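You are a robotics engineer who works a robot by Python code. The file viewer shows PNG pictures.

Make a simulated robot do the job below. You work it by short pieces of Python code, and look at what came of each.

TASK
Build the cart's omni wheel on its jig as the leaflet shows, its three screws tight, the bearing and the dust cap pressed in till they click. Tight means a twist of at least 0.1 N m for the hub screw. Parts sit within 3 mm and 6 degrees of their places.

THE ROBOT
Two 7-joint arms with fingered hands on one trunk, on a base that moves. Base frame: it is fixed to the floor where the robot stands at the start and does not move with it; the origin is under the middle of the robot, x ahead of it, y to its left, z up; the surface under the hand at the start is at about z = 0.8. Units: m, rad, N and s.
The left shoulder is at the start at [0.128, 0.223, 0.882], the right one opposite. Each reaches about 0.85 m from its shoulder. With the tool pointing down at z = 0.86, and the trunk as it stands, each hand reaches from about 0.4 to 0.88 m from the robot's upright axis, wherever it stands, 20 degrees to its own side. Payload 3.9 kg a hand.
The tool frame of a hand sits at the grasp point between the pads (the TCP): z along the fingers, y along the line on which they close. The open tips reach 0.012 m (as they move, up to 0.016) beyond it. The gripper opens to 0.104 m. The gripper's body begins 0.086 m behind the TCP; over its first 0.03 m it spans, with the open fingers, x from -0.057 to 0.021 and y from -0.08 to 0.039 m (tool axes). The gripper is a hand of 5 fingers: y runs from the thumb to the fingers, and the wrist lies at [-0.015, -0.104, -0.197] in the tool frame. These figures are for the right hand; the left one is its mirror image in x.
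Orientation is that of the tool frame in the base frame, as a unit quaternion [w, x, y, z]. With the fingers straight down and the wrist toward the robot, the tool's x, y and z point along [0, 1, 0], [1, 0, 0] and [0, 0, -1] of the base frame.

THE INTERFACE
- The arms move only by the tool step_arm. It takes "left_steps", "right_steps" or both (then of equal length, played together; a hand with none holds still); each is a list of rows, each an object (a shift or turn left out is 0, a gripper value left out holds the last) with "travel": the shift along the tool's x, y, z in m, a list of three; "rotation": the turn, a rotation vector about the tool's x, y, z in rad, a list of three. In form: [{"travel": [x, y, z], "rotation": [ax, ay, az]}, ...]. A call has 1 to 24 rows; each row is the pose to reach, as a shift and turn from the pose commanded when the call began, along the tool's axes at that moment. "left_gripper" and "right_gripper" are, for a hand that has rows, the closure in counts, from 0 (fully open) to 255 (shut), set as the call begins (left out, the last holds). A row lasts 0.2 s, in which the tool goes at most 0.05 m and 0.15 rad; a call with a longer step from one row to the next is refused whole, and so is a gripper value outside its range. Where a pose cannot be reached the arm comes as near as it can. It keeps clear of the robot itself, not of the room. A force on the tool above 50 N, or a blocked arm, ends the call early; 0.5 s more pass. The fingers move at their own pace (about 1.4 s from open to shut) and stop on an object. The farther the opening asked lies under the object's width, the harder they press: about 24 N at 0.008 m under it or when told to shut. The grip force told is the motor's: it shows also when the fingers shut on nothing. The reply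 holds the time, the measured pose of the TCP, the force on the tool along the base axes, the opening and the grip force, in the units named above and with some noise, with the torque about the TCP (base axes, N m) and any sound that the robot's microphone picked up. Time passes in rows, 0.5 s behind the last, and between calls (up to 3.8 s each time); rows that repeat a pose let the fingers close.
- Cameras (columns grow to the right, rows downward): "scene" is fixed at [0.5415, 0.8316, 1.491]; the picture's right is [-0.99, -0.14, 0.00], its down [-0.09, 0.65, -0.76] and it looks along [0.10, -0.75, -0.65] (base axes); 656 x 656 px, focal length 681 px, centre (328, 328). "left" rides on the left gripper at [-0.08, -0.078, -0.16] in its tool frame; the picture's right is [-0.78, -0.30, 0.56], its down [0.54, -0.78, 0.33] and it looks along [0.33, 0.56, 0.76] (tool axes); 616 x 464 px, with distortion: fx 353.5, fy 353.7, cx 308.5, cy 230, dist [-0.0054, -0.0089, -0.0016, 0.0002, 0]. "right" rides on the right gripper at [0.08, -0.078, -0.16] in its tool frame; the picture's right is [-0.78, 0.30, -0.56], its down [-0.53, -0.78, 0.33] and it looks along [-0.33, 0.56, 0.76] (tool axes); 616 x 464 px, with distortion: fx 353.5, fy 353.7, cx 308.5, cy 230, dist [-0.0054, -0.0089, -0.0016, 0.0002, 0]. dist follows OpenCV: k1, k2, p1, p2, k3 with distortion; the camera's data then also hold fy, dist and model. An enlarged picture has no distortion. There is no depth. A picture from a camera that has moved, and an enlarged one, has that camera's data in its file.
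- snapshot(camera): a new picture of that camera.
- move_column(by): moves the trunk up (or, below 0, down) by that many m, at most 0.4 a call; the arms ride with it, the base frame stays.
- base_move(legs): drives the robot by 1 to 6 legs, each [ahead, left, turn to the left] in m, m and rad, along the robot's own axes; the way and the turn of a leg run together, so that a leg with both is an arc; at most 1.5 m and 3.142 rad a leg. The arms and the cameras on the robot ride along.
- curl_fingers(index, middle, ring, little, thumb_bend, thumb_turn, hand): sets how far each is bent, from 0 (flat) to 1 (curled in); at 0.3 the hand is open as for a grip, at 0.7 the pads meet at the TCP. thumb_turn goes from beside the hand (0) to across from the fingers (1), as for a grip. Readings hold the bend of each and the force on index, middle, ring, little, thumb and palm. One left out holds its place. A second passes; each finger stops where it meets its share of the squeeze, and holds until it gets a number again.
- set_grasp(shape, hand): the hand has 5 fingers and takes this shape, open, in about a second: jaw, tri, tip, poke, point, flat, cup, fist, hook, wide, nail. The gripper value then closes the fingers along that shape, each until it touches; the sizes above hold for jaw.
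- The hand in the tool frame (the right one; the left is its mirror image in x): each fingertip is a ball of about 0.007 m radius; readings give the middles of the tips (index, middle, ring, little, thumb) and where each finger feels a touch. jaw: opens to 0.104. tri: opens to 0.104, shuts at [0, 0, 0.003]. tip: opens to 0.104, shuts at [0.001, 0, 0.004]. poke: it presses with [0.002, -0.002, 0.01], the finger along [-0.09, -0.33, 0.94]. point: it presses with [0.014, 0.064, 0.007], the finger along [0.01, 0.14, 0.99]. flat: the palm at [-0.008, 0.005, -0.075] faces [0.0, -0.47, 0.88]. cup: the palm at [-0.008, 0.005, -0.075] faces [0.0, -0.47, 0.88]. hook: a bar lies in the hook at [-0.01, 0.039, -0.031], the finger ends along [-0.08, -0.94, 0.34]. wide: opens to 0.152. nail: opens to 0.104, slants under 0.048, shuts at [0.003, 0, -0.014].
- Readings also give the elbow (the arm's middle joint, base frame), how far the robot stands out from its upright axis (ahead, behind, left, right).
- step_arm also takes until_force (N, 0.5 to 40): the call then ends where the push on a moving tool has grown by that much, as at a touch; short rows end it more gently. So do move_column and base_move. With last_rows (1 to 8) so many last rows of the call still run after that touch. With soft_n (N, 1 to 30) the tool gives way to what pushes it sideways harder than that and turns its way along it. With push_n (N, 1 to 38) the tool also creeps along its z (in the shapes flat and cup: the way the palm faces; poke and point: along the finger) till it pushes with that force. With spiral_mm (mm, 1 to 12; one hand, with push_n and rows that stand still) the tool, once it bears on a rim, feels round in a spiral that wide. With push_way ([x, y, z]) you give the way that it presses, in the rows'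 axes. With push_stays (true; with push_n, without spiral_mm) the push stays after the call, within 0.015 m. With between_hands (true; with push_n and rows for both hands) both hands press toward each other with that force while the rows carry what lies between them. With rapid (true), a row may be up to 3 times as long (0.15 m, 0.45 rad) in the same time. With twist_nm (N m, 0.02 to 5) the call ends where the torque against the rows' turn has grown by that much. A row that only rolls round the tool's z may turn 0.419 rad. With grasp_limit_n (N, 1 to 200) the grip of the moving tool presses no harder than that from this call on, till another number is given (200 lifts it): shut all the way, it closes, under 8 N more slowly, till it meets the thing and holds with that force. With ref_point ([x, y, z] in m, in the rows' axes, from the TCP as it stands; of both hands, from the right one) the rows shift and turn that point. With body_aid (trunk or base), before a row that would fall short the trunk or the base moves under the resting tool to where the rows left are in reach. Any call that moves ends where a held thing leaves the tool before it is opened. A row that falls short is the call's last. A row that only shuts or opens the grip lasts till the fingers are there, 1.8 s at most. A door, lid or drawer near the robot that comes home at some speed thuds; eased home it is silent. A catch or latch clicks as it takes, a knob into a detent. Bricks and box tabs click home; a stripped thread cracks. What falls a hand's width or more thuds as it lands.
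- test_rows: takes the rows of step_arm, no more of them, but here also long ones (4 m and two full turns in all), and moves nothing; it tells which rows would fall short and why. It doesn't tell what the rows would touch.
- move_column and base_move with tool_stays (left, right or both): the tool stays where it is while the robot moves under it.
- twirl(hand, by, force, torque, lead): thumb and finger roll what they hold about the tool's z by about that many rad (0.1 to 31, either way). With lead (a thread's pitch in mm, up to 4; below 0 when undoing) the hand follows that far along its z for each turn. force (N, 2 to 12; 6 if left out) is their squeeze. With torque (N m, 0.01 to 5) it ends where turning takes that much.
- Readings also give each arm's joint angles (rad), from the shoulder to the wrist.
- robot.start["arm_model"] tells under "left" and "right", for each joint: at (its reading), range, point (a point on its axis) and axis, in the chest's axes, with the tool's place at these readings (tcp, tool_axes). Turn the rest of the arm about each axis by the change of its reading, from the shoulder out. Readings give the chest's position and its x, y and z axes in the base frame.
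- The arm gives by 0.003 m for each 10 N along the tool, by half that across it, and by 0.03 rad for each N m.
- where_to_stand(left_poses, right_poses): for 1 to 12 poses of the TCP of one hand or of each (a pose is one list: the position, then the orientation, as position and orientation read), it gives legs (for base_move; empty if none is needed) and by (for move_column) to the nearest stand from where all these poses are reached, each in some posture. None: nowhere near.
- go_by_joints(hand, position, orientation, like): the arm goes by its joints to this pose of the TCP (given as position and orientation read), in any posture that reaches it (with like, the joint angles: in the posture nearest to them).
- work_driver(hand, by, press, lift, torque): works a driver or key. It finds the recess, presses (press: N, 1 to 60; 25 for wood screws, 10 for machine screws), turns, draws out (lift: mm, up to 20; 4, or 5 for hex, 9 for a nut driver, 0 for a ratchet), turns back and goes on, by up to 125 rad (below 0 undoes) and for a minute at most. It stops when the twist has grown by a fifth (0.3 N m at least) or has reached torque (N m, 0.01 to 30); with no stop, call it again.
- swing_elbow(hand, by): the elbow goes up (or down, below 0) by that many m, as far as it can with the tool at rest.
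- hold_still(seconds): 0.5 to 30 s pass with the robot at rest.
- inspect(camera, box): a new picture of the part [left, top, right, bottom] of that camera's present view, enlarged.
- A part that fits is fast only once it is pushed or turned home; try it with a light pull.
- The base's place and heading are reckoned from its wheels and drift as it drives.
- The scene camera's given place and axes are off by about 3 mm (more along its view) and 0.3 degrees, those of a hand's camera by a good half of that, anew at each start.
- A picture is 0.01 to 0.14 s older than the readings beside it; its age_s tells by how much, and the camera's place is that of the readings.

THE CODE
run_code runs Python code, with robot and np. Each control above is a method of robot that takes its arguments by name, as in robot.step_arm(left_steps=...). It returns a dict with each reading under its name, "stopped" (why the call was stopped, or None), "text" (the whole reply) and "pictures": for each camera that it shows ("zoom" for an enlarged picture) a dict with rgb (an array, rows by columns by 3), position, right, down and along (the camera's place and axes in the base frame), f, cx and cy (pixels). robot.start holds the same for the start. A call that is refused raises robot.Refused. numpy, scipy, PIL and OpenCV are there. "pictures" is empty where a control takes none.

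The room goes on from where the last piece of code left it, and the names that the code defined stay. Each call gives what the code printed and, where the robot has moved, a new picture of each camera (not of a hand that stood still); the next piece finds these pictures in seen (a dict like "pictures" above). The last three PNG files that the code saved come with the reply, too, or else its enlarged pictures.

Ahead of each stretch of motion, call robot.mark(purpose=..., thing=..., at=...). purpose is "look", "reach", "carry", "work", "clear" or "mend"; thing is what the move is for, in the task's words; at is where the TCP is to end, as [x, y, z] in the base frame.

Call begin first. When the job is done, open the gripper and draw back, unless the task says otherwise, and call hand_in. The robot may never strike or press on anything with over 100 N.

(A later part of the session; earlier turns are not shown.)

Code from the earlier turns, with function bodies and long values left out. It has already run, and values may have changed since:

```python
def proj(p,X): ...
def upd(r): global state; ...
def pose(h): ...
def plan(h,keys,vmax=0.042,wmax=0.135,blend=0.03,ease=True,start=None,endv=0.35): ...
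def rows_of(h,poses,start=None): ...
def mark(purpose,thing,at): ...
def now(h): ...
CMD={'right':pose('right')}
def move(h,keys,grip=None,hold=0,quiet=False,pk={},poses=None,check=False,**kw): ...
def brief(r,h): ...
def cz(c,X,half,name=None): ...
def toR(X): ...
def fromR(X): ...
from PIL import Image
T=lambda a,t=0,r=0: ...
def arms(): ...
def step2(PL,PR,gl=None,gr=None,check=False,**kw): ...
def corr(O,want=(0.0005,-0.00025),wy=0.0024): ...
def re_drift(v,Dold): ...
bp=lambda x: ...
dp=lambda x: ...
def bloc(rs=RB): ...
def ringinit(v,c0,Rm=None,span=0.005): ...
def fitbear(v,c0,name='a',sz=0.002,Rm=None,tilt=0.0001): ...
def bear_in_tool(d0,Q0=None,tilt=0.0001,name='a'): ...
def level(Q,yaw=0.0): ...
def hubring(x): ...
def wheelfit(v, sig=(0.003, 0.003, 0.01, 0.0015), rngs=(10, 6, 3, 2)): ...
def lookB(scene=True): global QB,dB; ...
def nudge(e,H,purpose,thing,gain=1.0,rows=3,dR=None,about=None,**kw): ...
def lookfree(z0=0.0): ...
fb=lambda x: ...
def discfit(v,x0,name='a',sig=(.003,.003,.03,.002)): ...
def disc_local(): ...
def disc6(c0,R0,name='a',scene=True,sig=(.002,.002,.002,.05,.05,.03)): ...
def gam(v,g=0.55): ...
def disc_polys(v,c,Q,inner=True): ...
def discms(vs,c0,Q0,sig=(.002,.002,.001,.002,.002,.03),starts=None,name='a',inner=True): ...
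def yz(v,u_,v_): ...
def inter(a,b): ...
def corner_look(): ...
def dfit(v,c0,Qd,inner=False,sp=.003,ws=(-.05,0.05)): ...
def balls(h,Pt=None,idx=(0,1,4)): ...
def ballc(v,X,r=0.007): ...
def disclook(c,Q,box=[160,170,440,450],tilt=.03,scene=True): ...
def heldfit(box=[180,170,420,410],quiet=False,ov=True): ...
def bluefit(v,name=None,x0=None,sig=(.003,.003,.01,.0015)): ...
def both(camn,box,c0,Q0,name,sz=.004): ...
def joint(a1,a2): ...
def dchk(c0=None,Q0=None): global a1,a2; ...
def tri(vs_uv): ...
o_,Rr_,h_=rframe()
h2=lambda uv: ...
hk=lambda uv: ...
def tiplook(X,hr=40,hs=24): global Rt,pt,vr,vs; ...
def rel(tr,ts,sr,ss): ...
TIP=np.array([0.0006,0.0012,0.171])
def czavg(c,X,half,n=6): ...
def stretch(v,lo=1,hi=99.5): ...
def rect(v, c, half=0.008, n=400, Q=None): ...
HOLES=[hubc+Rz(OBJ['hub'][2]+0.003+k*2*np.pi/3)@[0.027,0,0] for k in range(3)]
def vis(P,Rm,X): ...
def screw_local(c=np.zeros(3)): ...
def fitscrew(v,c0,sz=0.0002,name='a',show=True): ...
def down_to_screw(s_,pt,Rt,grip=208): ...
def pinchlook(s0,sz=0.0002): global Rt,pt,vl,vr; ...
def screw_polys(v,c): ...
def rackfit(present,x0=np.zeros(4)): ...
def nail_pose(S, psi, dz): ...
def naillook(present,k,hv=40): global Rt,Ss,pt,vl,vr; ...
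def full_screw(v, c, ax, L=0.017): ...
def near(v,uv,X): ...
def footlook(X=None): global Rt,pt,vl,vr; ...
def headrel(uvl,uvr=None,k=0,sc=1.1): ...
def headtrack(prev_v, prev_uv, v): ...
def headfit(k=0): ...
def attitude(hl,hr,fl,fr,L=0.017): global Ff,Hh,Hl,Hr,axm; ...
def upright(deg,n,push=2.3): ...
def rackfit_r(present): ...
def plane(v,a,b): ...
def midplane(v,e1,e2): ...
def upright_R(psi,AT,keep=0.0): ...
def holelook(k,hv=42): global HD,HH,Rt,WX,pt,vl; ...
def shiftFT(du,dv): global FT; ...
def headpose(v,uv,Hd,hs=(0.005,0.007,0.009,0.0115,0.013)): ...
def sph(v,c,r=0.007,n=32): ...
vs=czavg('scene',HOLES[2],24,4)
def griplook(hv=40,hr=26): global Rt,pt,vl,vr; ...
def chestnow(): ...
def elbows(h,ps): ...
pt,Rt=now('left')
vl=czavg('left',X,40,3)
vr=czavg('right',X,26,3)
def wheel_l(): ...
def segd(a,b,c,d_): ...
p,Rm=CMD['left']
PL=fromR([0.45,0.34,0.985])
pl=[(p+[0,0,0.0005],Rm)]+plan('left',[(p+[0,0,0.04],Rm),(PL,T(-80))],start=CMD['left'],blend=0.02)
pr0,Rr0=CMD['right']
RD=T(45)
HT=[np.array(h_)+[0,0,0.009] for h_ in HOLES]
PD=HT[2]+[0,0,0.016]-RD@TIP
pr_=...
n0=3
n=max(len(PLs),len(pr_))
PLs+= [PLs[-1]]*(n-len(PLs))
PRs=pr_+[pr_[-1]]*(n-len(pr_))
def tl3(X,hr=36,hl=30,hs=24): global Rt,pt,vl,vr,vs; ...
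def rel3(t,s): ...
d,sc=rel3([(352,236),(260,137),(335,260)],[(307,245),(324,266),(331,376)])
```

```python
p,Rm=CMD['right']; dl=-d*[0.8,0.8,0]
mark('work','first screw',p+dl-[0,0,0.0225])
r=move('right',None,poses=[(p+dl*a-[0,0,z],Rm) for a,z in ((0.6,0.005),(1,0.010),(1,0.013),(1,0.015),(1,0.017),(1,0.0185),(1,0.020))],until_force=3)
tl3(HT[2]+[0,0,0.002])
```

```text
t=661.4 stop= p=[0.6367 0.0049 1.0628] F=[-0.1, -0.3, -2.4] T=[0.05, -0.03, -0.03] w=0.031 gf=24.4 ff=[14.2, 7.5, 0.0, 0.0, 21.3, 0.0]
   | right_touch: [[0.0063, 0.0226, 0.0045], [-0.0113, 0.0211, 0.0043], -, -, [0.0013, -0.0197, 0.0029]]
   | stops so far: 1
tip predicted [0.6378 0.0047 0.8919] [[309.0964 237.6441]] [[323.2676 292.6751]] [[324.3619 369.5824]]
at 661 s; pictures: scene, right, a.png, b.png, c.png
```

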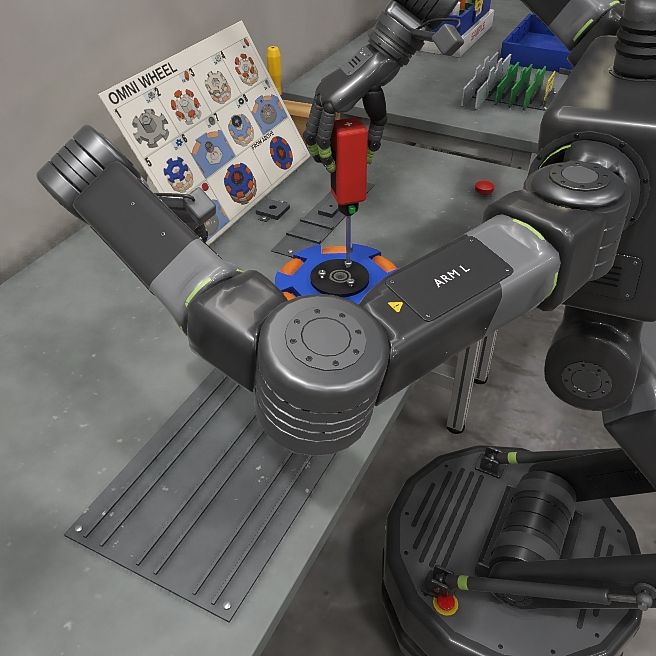

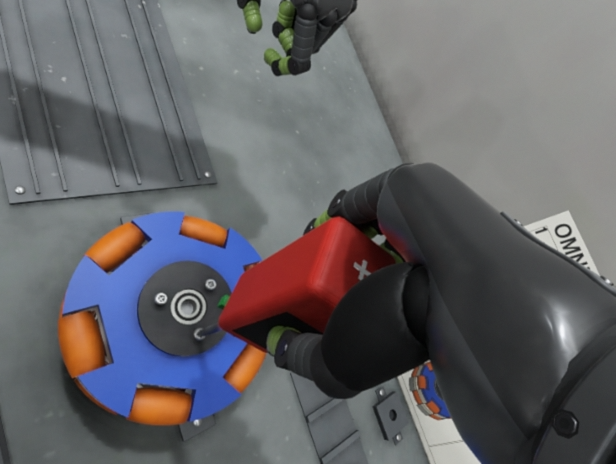

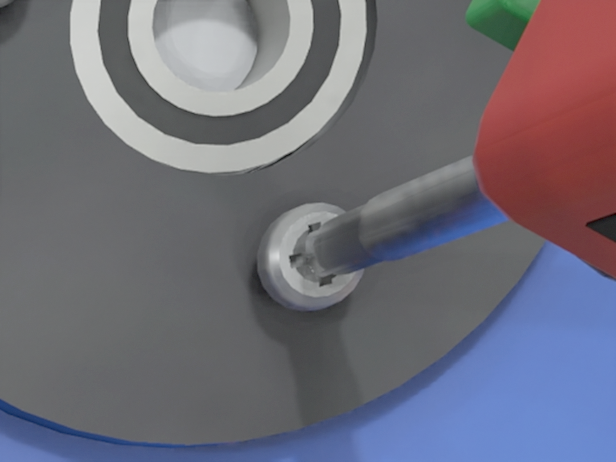

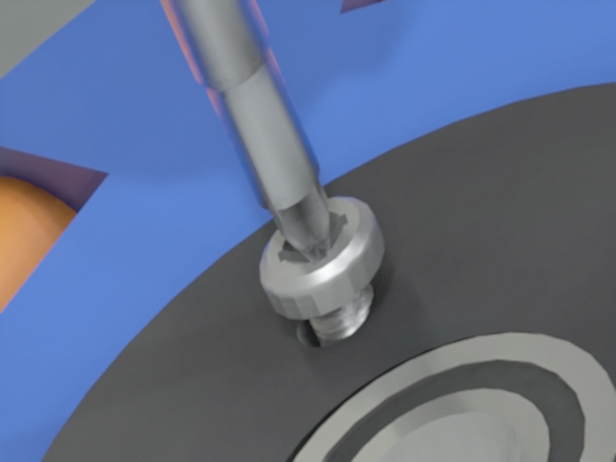

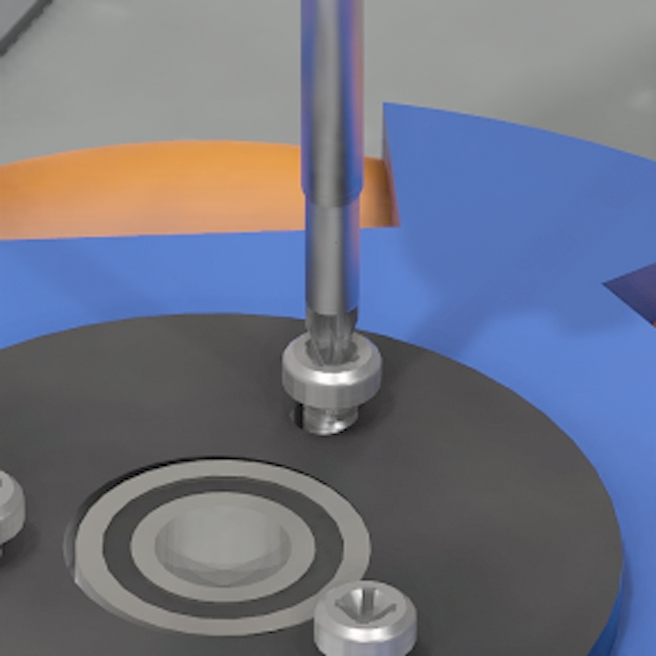

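```python
p,Rm=CMD['right']
r=move('right',None,poses=[(p,Rm)]*8,push_n=8)
print(r['text'][-600:])
tl3(HT[2]+[0,0,0.000])
```

```text
t=663.2 stop= p=[0.6374 0.0054 1.0625] F=[0.3, -0.5, 4.7] T=[0.0, -0.05, 0.02] w=0.0312 gf=23.8 ff=[14.7, 7.9, 0.0, 0.0, 22.4, 0.0]
   | right_mean force: [0.19, 0.0, 4.02]
   | right_touch: [[0.0067, 0.0222, 0.0042], [-0.0109, 0.0221, 0.0038], -, -, [0.0, -0.0198, 0.0028]]
   | stops so far: 1
5, 0.0201, -0.0124], [-0.0006, -0.0252, 0.0036]]
right_touch: [[0.0067, 0.0222, 0.0042], [-0.0109, 0.0221, 0.0038], -, -, [0.0, -0.0198, 0.0028]]
right_joint angles: [2.199, 0.262, -1.599, 2.033, 1.518, -1.103, 1.117]
right_elbow: [0.479, -0.352, 1.2881]
right joints allow a turn about the tool's z of: [1.745, -2.967]
trunk travel left (down, up): [-0.241, 0.151]
robot x, y, heading: [0.2766, 0.0213, -0.323]
stands out: [0.51, 0.398, 0.594, 0.344]
chest position: [0.277, 0.0252, 1.125]
chest axes: [[0.9442, -0.3184, -0.084], [0.3194, 0.9476, -0.0018], [0.0802, -0.0251, 0.9965]]
stops so far: 1
tip predicted [0.6374 0.005  0.8905] [[301.4447 236.8169]] [[323.4086 282.0197]] [[328.039  368.1078]]
at 668 s; pictures: scene, a.png, b.png, c.png
```

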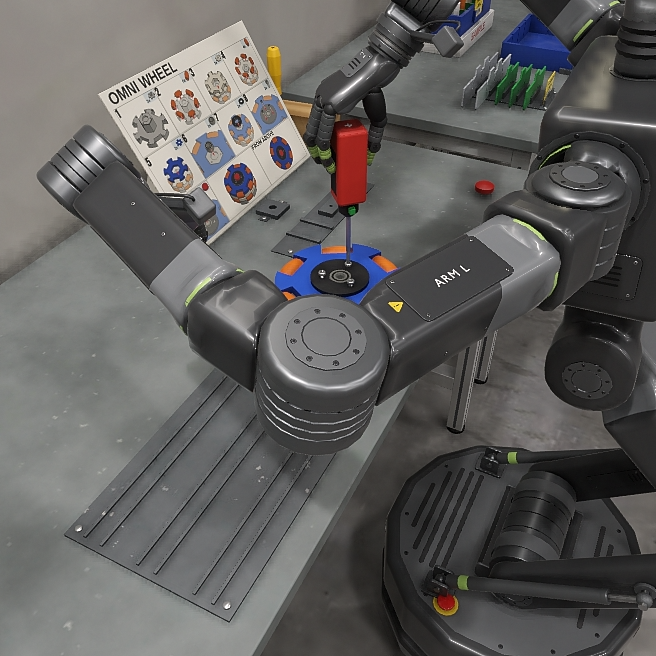

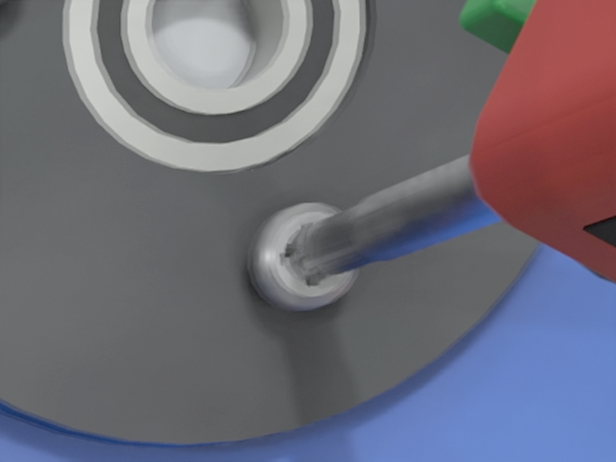

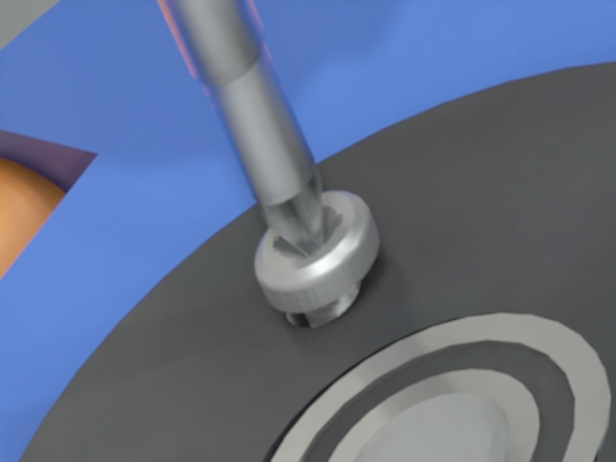

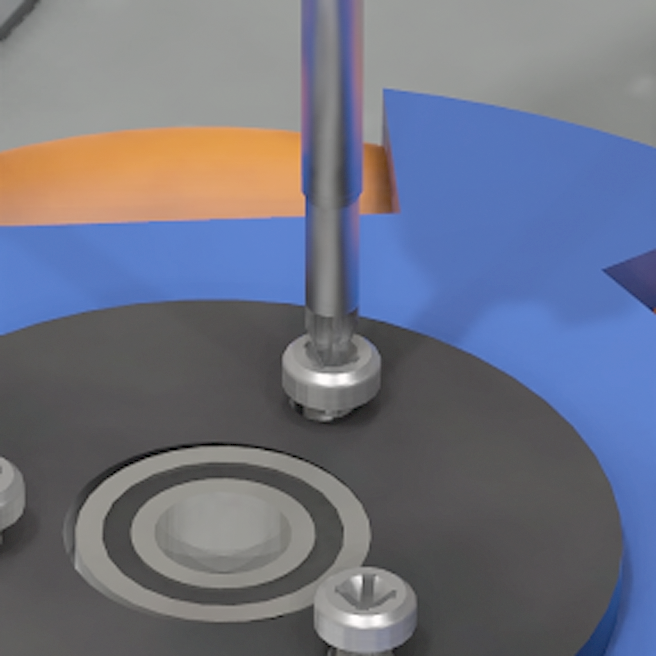

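```python
r=upd(robot.snapshot(camera='right')); print(r['right_ft_force'],r['right_position'],r.get('heard'))
CMD['right']=(np.r_[CMD['right'][0][:2],pose('right')[0][2]],CMD['right'][1])
p,Rm=CMD['right']
r=move('right',None,poses=[(p,Rm)]*12,push_n=9.5)
tl3(HT[2]+[0,0,-0.002])
r=upd(robot.snapshot(camera='right')); print(r['clock'],r['right_ft_force'],r['right_torque'],r['right_position'],r.get('heard'))
```

```text
Traceback (most recent call last):
  File "code348", line 1, in <module>
    r=upd(robot.snapshot(camera='right')); print(r['right_ft_force'],r['right_position'],r.get('heard'))
                                                 ~^^^^^^^^^^^^^^^^^^
KeyError: 'right_ft_force'
at 668 s; pictures: none, as the robot has not moved
```

```python
print(list(r.keys()))
p,Rm=CMD['right']
r=move('right',None,poses=[(p,Rm)]*12,push_n=9.5)
tl3(HT[2]+[0,0,-0.002])
```

```text
['stopped', 'text', 'taken', 'pictures']
t=670.5 stop= p=[0.6367 0.0065 1.0594] F=[0.9, 0.0, 6.2] T=[0.02, -0.01, -0.02] w=0.0313 gf=24.3 ff=[14.4, 8.2, 0.0, 0.0, 22.8, 0.1]
   | right_mean force: [0.09, -0.04, 5.02]
   | right_touch: [[0.0064, 0.0221, 0.0041], [-0.0094, 0.0214, 0.0036], -, -, [0.0012, -0.0197, 0.0025]]
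   | stops so far: 1
tip predicted [0.6375 0.0047 0.8883] [[300.9323 237.1675]] [[316.6678 279.5674]] [[326.5495 369.6636]]
at 675 s; pictures: scene, right, a.png, b.png, c.png
```

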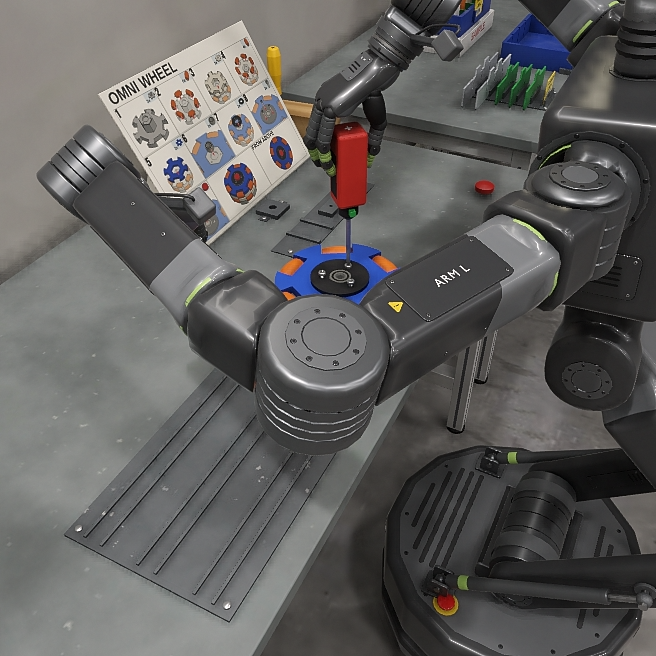

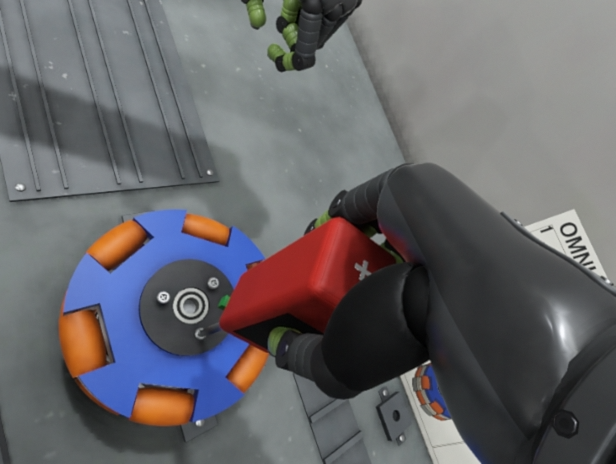

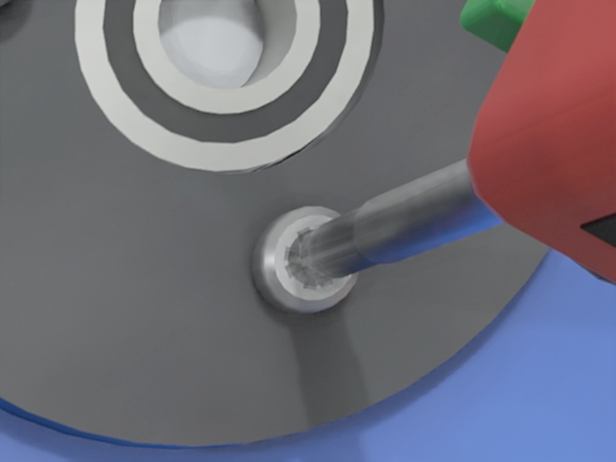

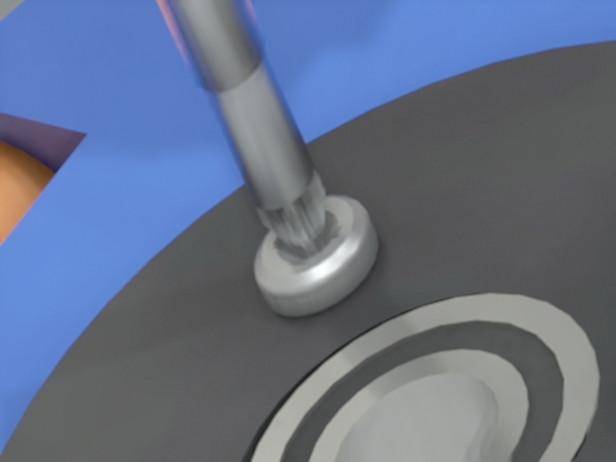

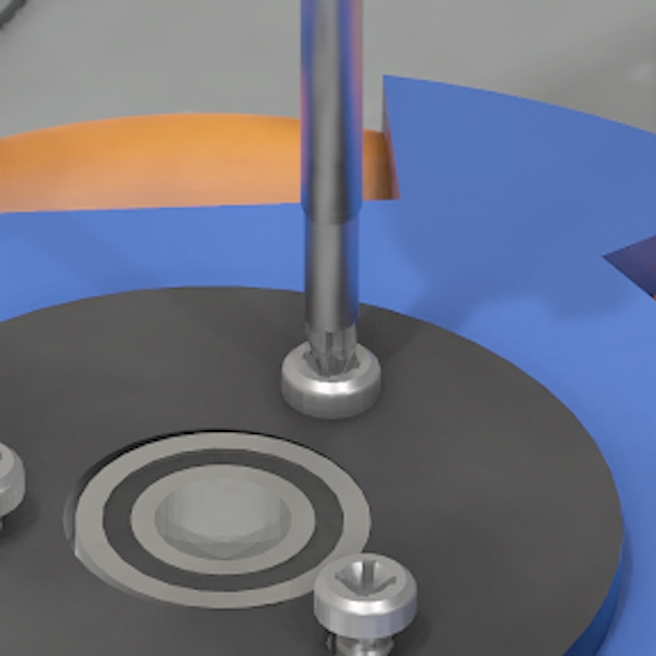

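```python
ims=[]
for i in range(3):
    v=cz('left',HT[2]+[0,0,-0.003],18); ims.append(gam(v)['rgb'][60:400,140:480])
r=upd(robot.hold_still(seconds=0.5)); brief(r,'right')
v=cz('left',HT[2]+[0,0,-0.003],18); ims.append(gam(v)['rgb'][60:400,140:480])
Image.fromarray(np.hstack(ims)).save('a.png')
```

```text
t=675.9 stop= p=[0.6353 0.0056 1.0554] F=[0.0, 0.6, 1.2] T=[-0.02, -0.03, 0.02] w=0.0313 gf=24.3 ff=[14.3, 8.6, 0.0, 0.0, 22.9, 0.0]
   | right_mean force: [0.18, -0.16, 1.68]
   | right_touch: [[0.0049, 0.0226, 0.0045], [-0.0096, 0.0216, 0.0041], -, -, [0.0002, -0.0202, 0.0031]]
   | stops so far: 1
at 676 s; pictures: scene, a.png
```

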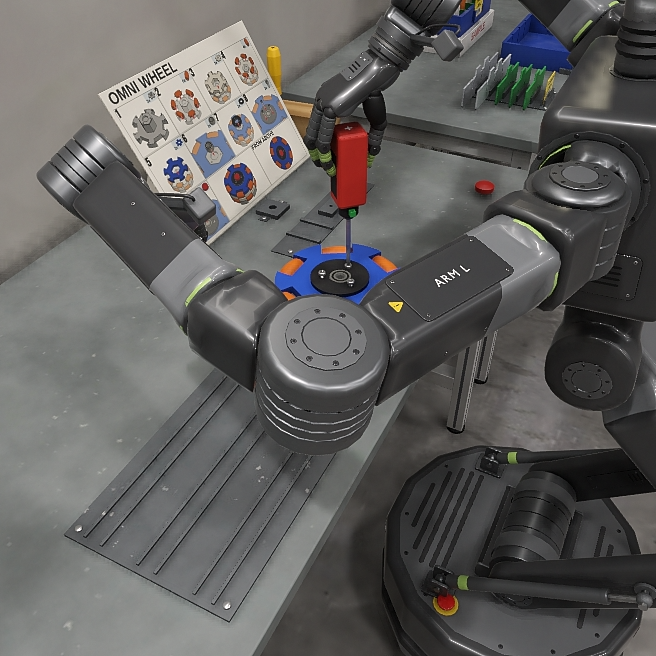

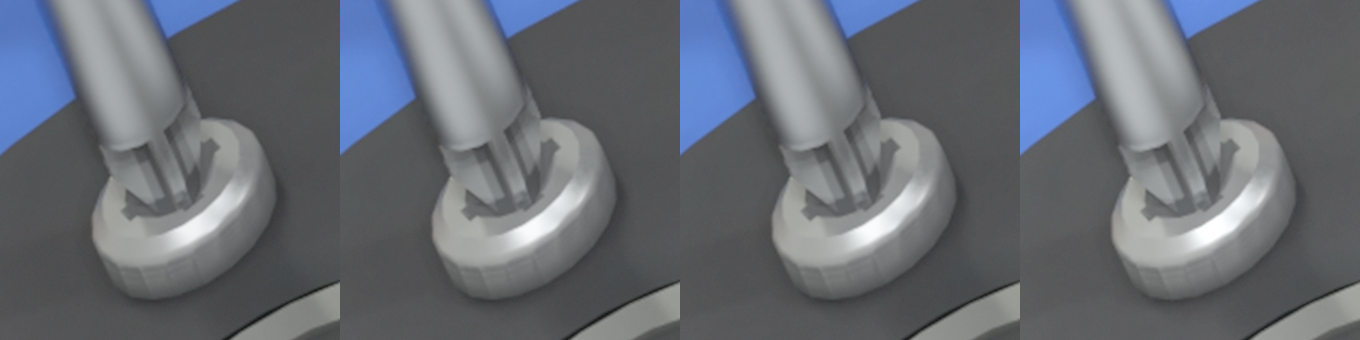

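```python
CMD['right']=(np.r_[CMD['right'][0][:2],pose('right')[0][2]],CMD['right'][1])
p,Rm=CMD['right']
r=move('right',None,poses=[(p,Rm)]*8,push_n=10)
def strip3(X,n=3):
    ims=[]
    for i in range(n):
        v=cz('left',X,18); ims.append(gam(v)['rgb'][60:400,140:480])
    Image.fromarray(np.hstack(ims)).save('a.png')
strip3(HT[2]+[0,0,-0.003])
```

```text
t=678.0 stop= p=[0.635  0.0049 1.0551] F=[-1.3, 0.0, 6.9] T=[0.01, 0.04, 0.15] w=0.0325 gf=23.9 ff=[14.8, 7.5, 0.0, 0.1, 22.4, 0.0]
   | right_mean force: [-0.11, -0.12, 6.14]
   | right_touch: [[0.0057, 0.0223, 0.0039], [-0.0108, 0.0221, 0.0034], -, -, [0.0036, -0.0212, 0.0029]]
   | stops so far: 1
at 681 s; pictures: scene, a.png
```

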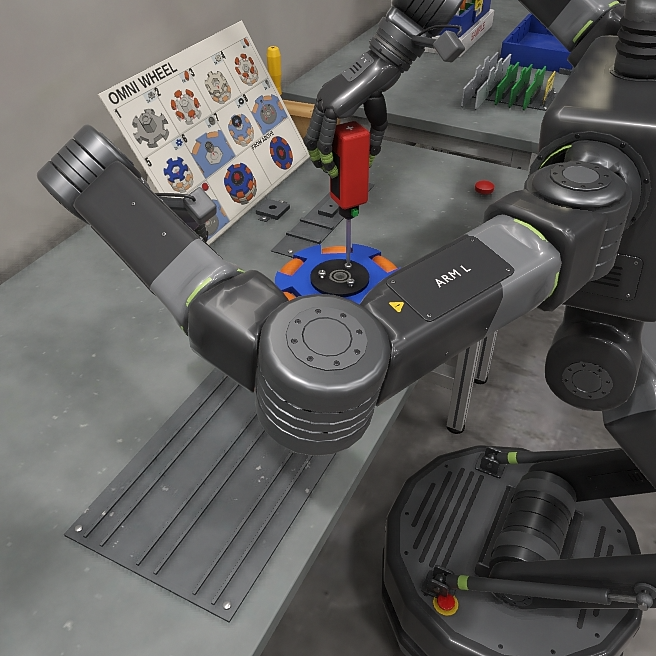

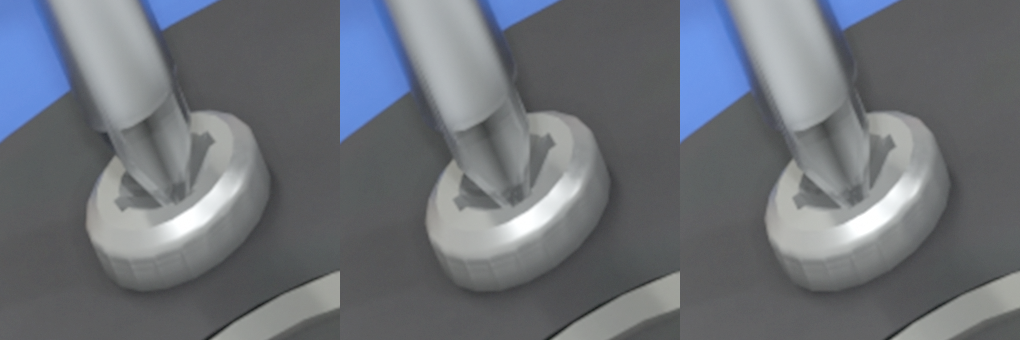

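```python
r=upd(robot.hold_still(seconds=0.5)); brief(r,'right'); print(r['text'][:500])
strip3(HT[2]+[0,0,-0.003],2)
vs=cz('scene',HT[2]+[0,0,0.03],60); Image.fromarray(gam(vs)['rgb']).save('b.png')
vs=cz('scene',HT[2]+[0,0,-0.003],12); Image.fromarray(gam(vs)['rgb']).save('c.png')
```

```text
t=683.5 stop= p=[0.6365 0.0043 1.0552] F=[-0.5, 0.3, 5.4] T=[0.03, 0.02, 0.23] w=0.0323 gf=24.0 ff=[13.6, 9.3, 0.0, 0.0, 23.0, 0.0]
   | right_mean force: [-0.14, -0.14, 6.01]
   | right_touch: [[0.0049, 0.0204, 0.0045], [-0.0119, 0.021, 0.0036], -, -, [0.0026, -0.0204, 0.0024]]
   | stops so far: 1
clock: 683.5
left_position: [0.8129, 0.2017, 0.983]
left_orientation: [0.003, 0.997, -0.076, -0.002]
left_ft_force: [-0.9, -0.1, 0.2]
left_mean force: [-0.09, 0.07, -0.03]
left_torque: [-0.02, 0.01, 0.01]
left_grip_width: 0.0201
left_finger_force: 0.1
left_shape: nail
left_bend: [0.72, 0.93, 0.95, 0.96, 0.5, 1.0]
left_finger forces: [0.0, 0.1, 0.1, 0.1, 0.1, 0.0]
left_fingertips: [[-0.0027, 0.0179, -0.0127], [0.0083, -0.0028, -0.0479], [0.0252, -0.0066, -0.0548], [0.0352, -0.0075, -0.0625], [-0.
at 684 s; pictures: scene, a.png, b.png, c.png
```

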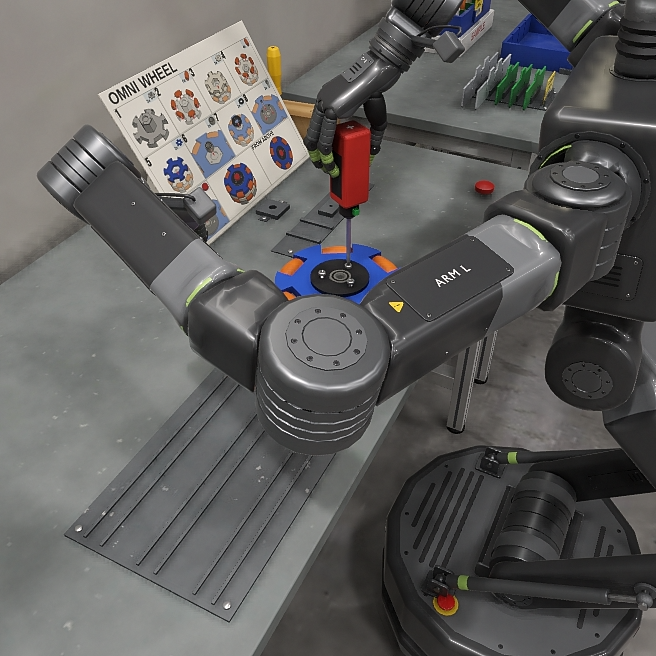

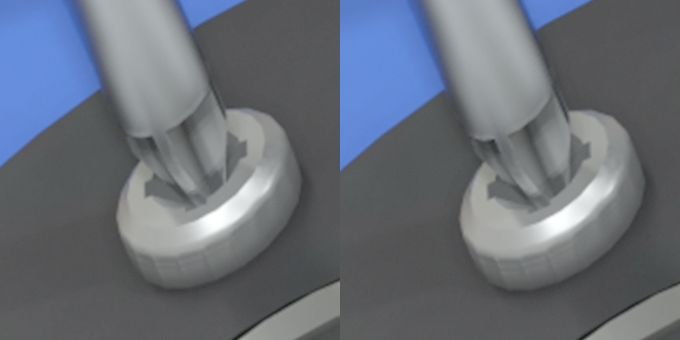

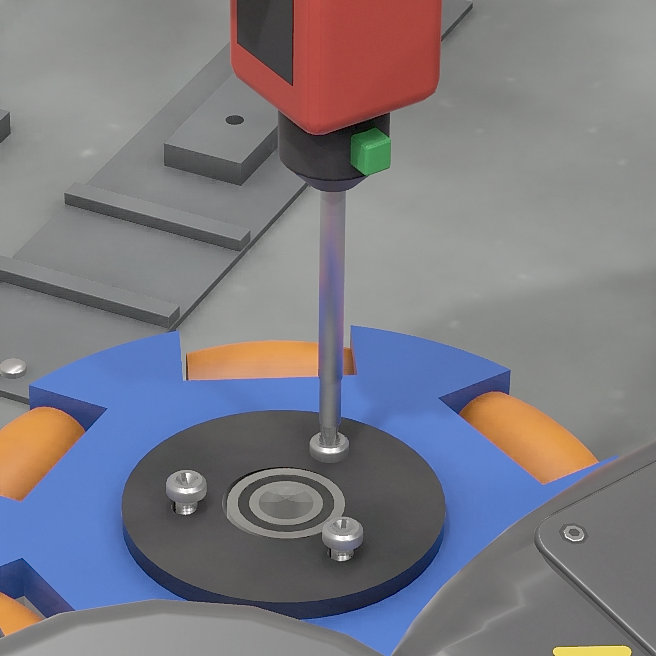

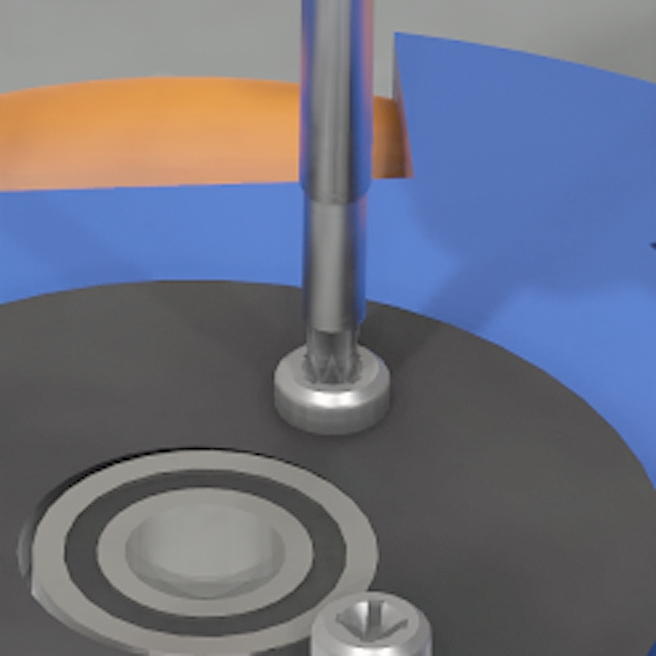

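```python
p,Rm=CMD['right']; pm=pose('right')[0]; print(p,pm)
TIPc=np.array([-0.0005,-0.0003,0.1700])
PD=HT[0]+[0,-0.001,0.010]-RD@TIPc
mark('carry','power driver to the second screw',PD-[0,0,0.012])
up=np.r_[p[:2],PD[2]+0.003]
ps=[(p+[0,0,0.004],Rm),(p+[0,0,0.012],Rm)]+plan('right',[(up,RD),(PD+[0,0,0.003],RD),(PD,RD)],start=(p+[0,0,0.012],Rm),vmax=0.02,blend=0.006)
r=move('right',None,poses=ps,check=True)
tl3(HT[0]+[0,0,0.004])
```

```text
[0.635  0.0049 1.0551] [0.6365 0.0043 1.0552]
t=686.2 stop= p=[0.6761 0.035  1.0705] F=[0.5, -0.8, -2.9] T=[-0.01, 0.0, -0.01] w=0.0318 gf=23.7 ff=[13.3, 9.0, 0.1, 0.1, 22.5, 0.0]
   | right_touch: [[0.006, 0.0222, 0.0039], [-0.0114, 0.0222, 0.0059], -, -, [0.0007, -0.0208, 0.0031]]
   | stops so far: 1
tip predicted [0.6753 0.0348 0.8987] [[343.0964 220.4441]] [[273.6893 264.9534]] [[299.0489 325.7975]]
at 686 s; pictures: scene, right, a.png, b.png, c.png
```

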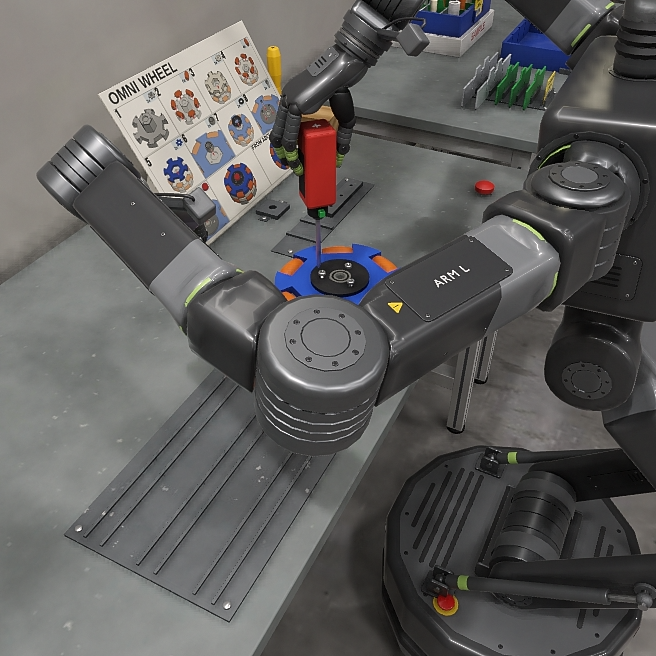

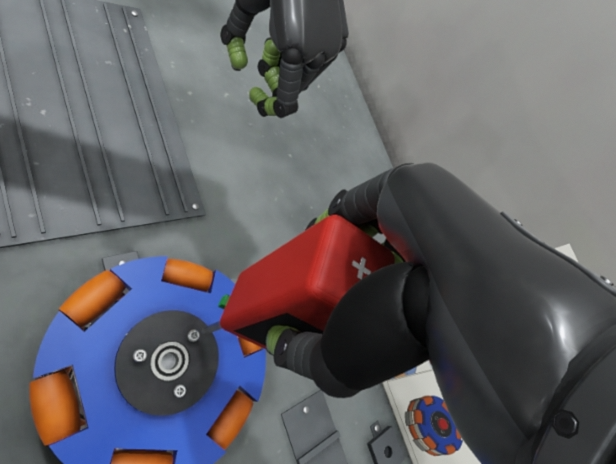

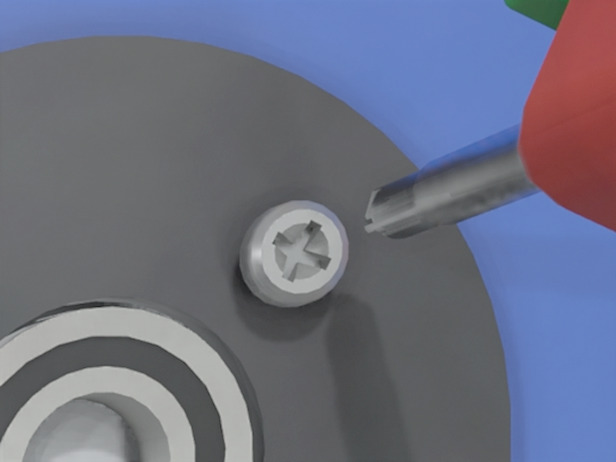

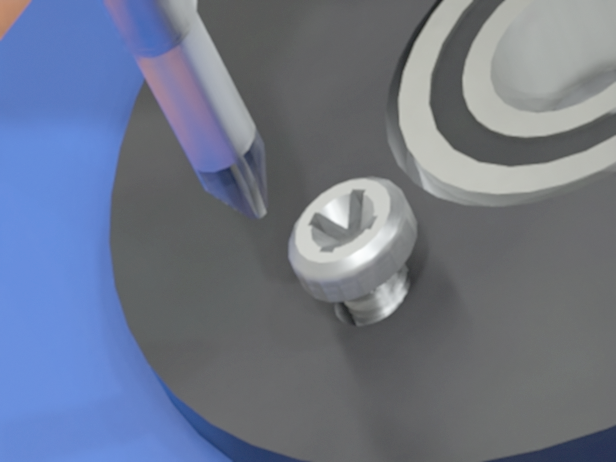

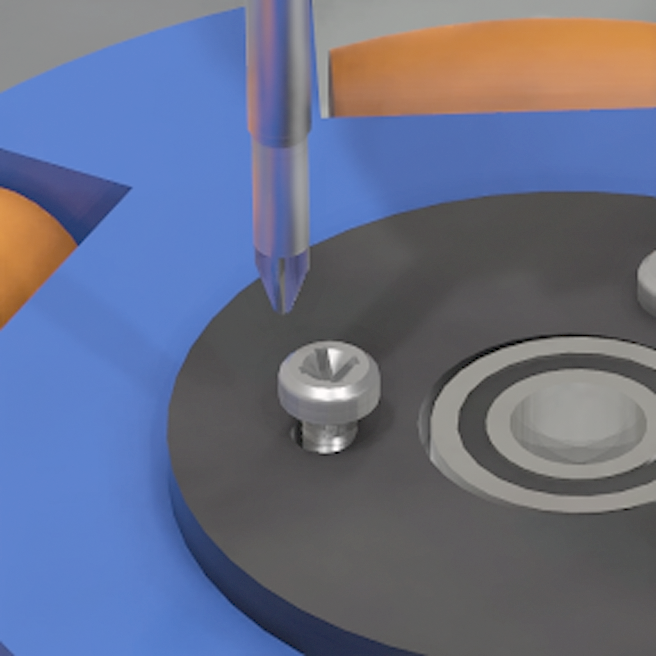

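```python
d,sc=rel3([(367,223),(260,216),(284,315)],[(302,247),(341,222),(329,363)]); print(CMD['right'][0],pose('right')[0],pt)
```

```text
tip [0.6757 0.034  0.9016] [0.82, 2.17, 2.21] tool [-0.0003  0.0011  0.1681] 
screw [0.6705 0.0358 0.8966] [0.81, 1.96, 1.95] 
tip-screw mm [ 5.2054 -1.7989  5.0134] relative [ 5.2387 -1.7978  4.9797] resid [-0.0648  0.1317  0.2826  0.3091 -0.0918 -0.3996]
[0.6717 0.0356 1.0753] [0.6761 0.035  1.0705] [0.6751 0.0345 1.0697]
at 686 s; pictures: none, as the robot has not moved
```

```python
CMD['right']=(pose('right')[0],CMD['right'][1]); p,Rm=CMD['right']; dl=-d*[0.9,0.9,0]
mark('work','second screw',p+dl-[0,0,0.013])
r=move('right',None,poses=[(p+dl*a-[0,0,z],Rm) for a,z in ((0.6,0.0003),(1,0.0015),(1,0.0025))],until_force=3)
tl3(HT[0]+[0,0,0.002])
```

```text
t=687.1 stop= p=[0.6678 0.0366 1.0708] F=[0.0, 0.7, -2.5] T=[0.02, 0.03, 0.0] w=0.0319 gf=24.1 ff=[13.2, 9.1, 0.0, 0.0, 22.3, 0.0]
   | right_touch: [[0.0061, 0.0225, 0.004], [-0.0109, 0.0229, 0.0041], -, -, [0.0011, -0.0203, 0.003]]
   | stops so far: 1
tip predicted [0.6697 0.0373 0.8988] [[300.4964 237.6441]] [[335.1843 218.2389]] [[346.8877 329.167 ]]
at 687 s; pictures: scene, right, a.png, b.png, c.png
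```

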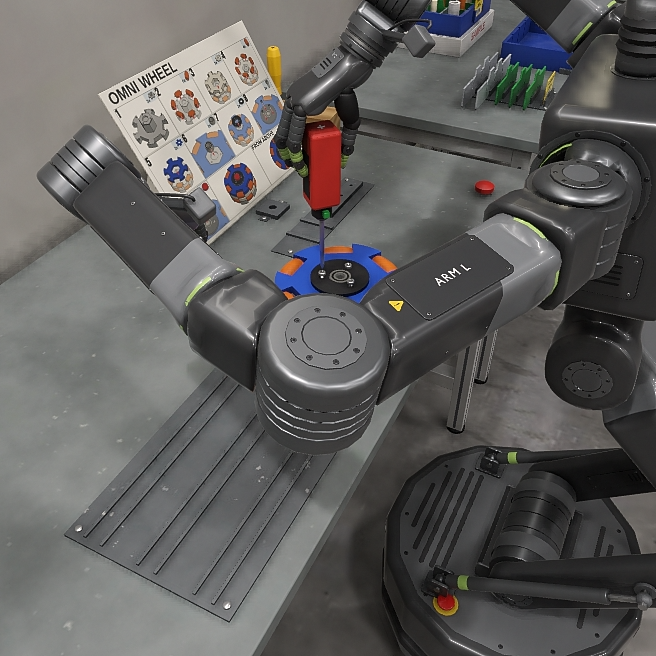

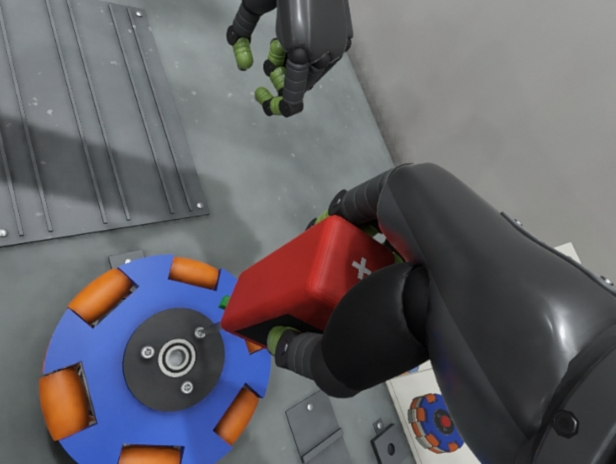

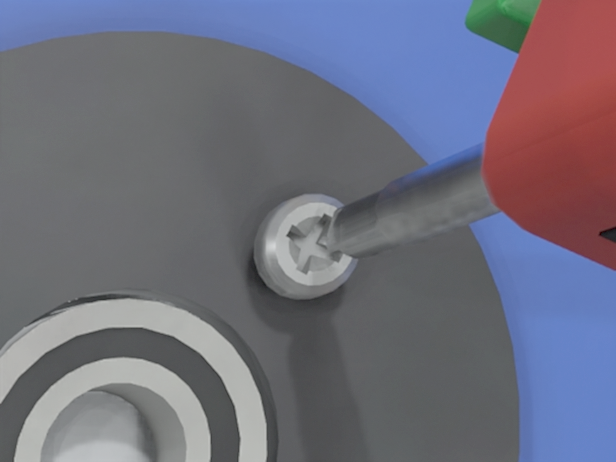

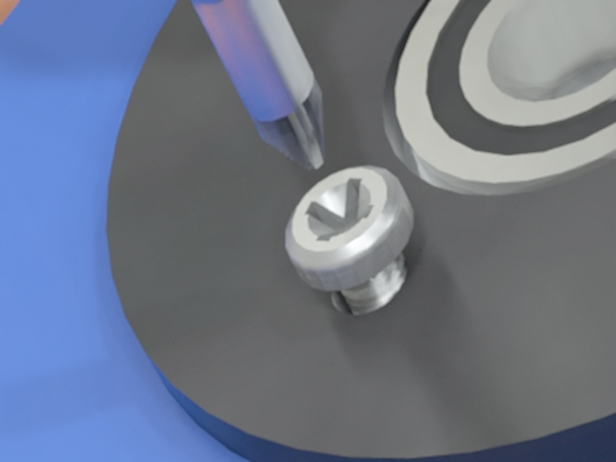

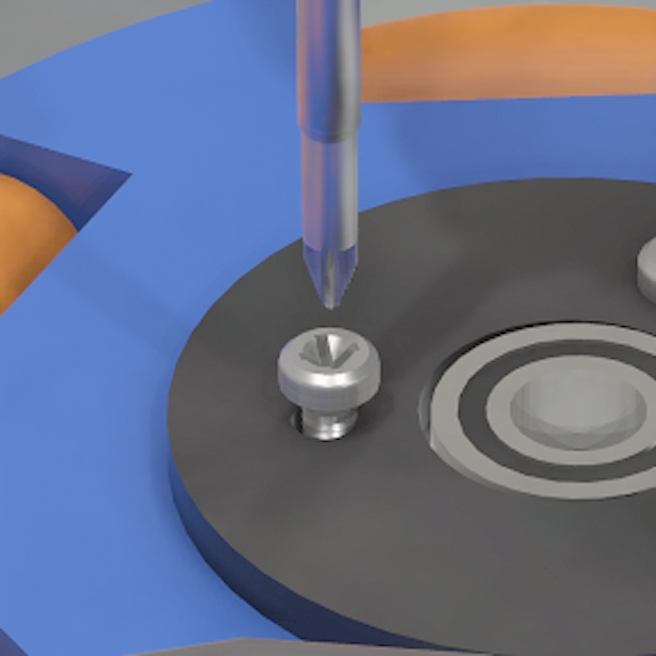

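```python
d,sc=rel3([(325,240),(316,167),(331,309)],[(315,240),(337,211),(329,349)])
p,Rm=CMD['right']; dl=-d*[0.7,0.7,0]; h0=d[2]
assert np.linalg.norm(d[:2])<0.0016
r=move('right',None,poses=[(p+dl*a-[0,0,z],Rm) for a,z in ((1,h0*0.5),(1,h0),(1,h0+0.002),(1,h0+0.0035),(1,h0+0.005))],until_force=3)
tl3(HT[0]+[0,0,0.002])
```

```text
tip [0.6702 0.0364 0.9026] [0.57, 1.85, 1.96] tool [-0.0004  0.0012  0.1673] 
screw [0.6706 0.0366 0.8974] [0.88, 1.88, 1.84] 
tip-screw mm [-0.4076 -0.2128  5.1633] relative [-0.4209 -0.2528  5.1238] resid [ 0.3651 -0.0952  0.2388  0.057   0.2018  0.0048]
t=688.8 stop=stopped in row 5 (right hand): the force on the tool changed p=[0.6691 0.0369 1.0606] F=[-0.6, -0.4, -1.8] T=[-0.04, 0.02, 0.05] w=0.0319 gf=23.7 ff=[13.2, 9.2, 0.1, 0.0, 22.5, 0.0]
   | right_touch: [[0.0046, 0.0217, 0.0042], [-0.0112, 0.0227, 0.004], -, -, [0.001, -0.0199, 0.0033]]
   | stops so far: 1
tip predicted [0.6697 0.0364 0.8909] [[275.3035 250.2076]] [[353.8665 271.3372]] [[349.1368 384.0243]]
at 689 s; pictures: scene, right, a.png, b.png, c.png
```

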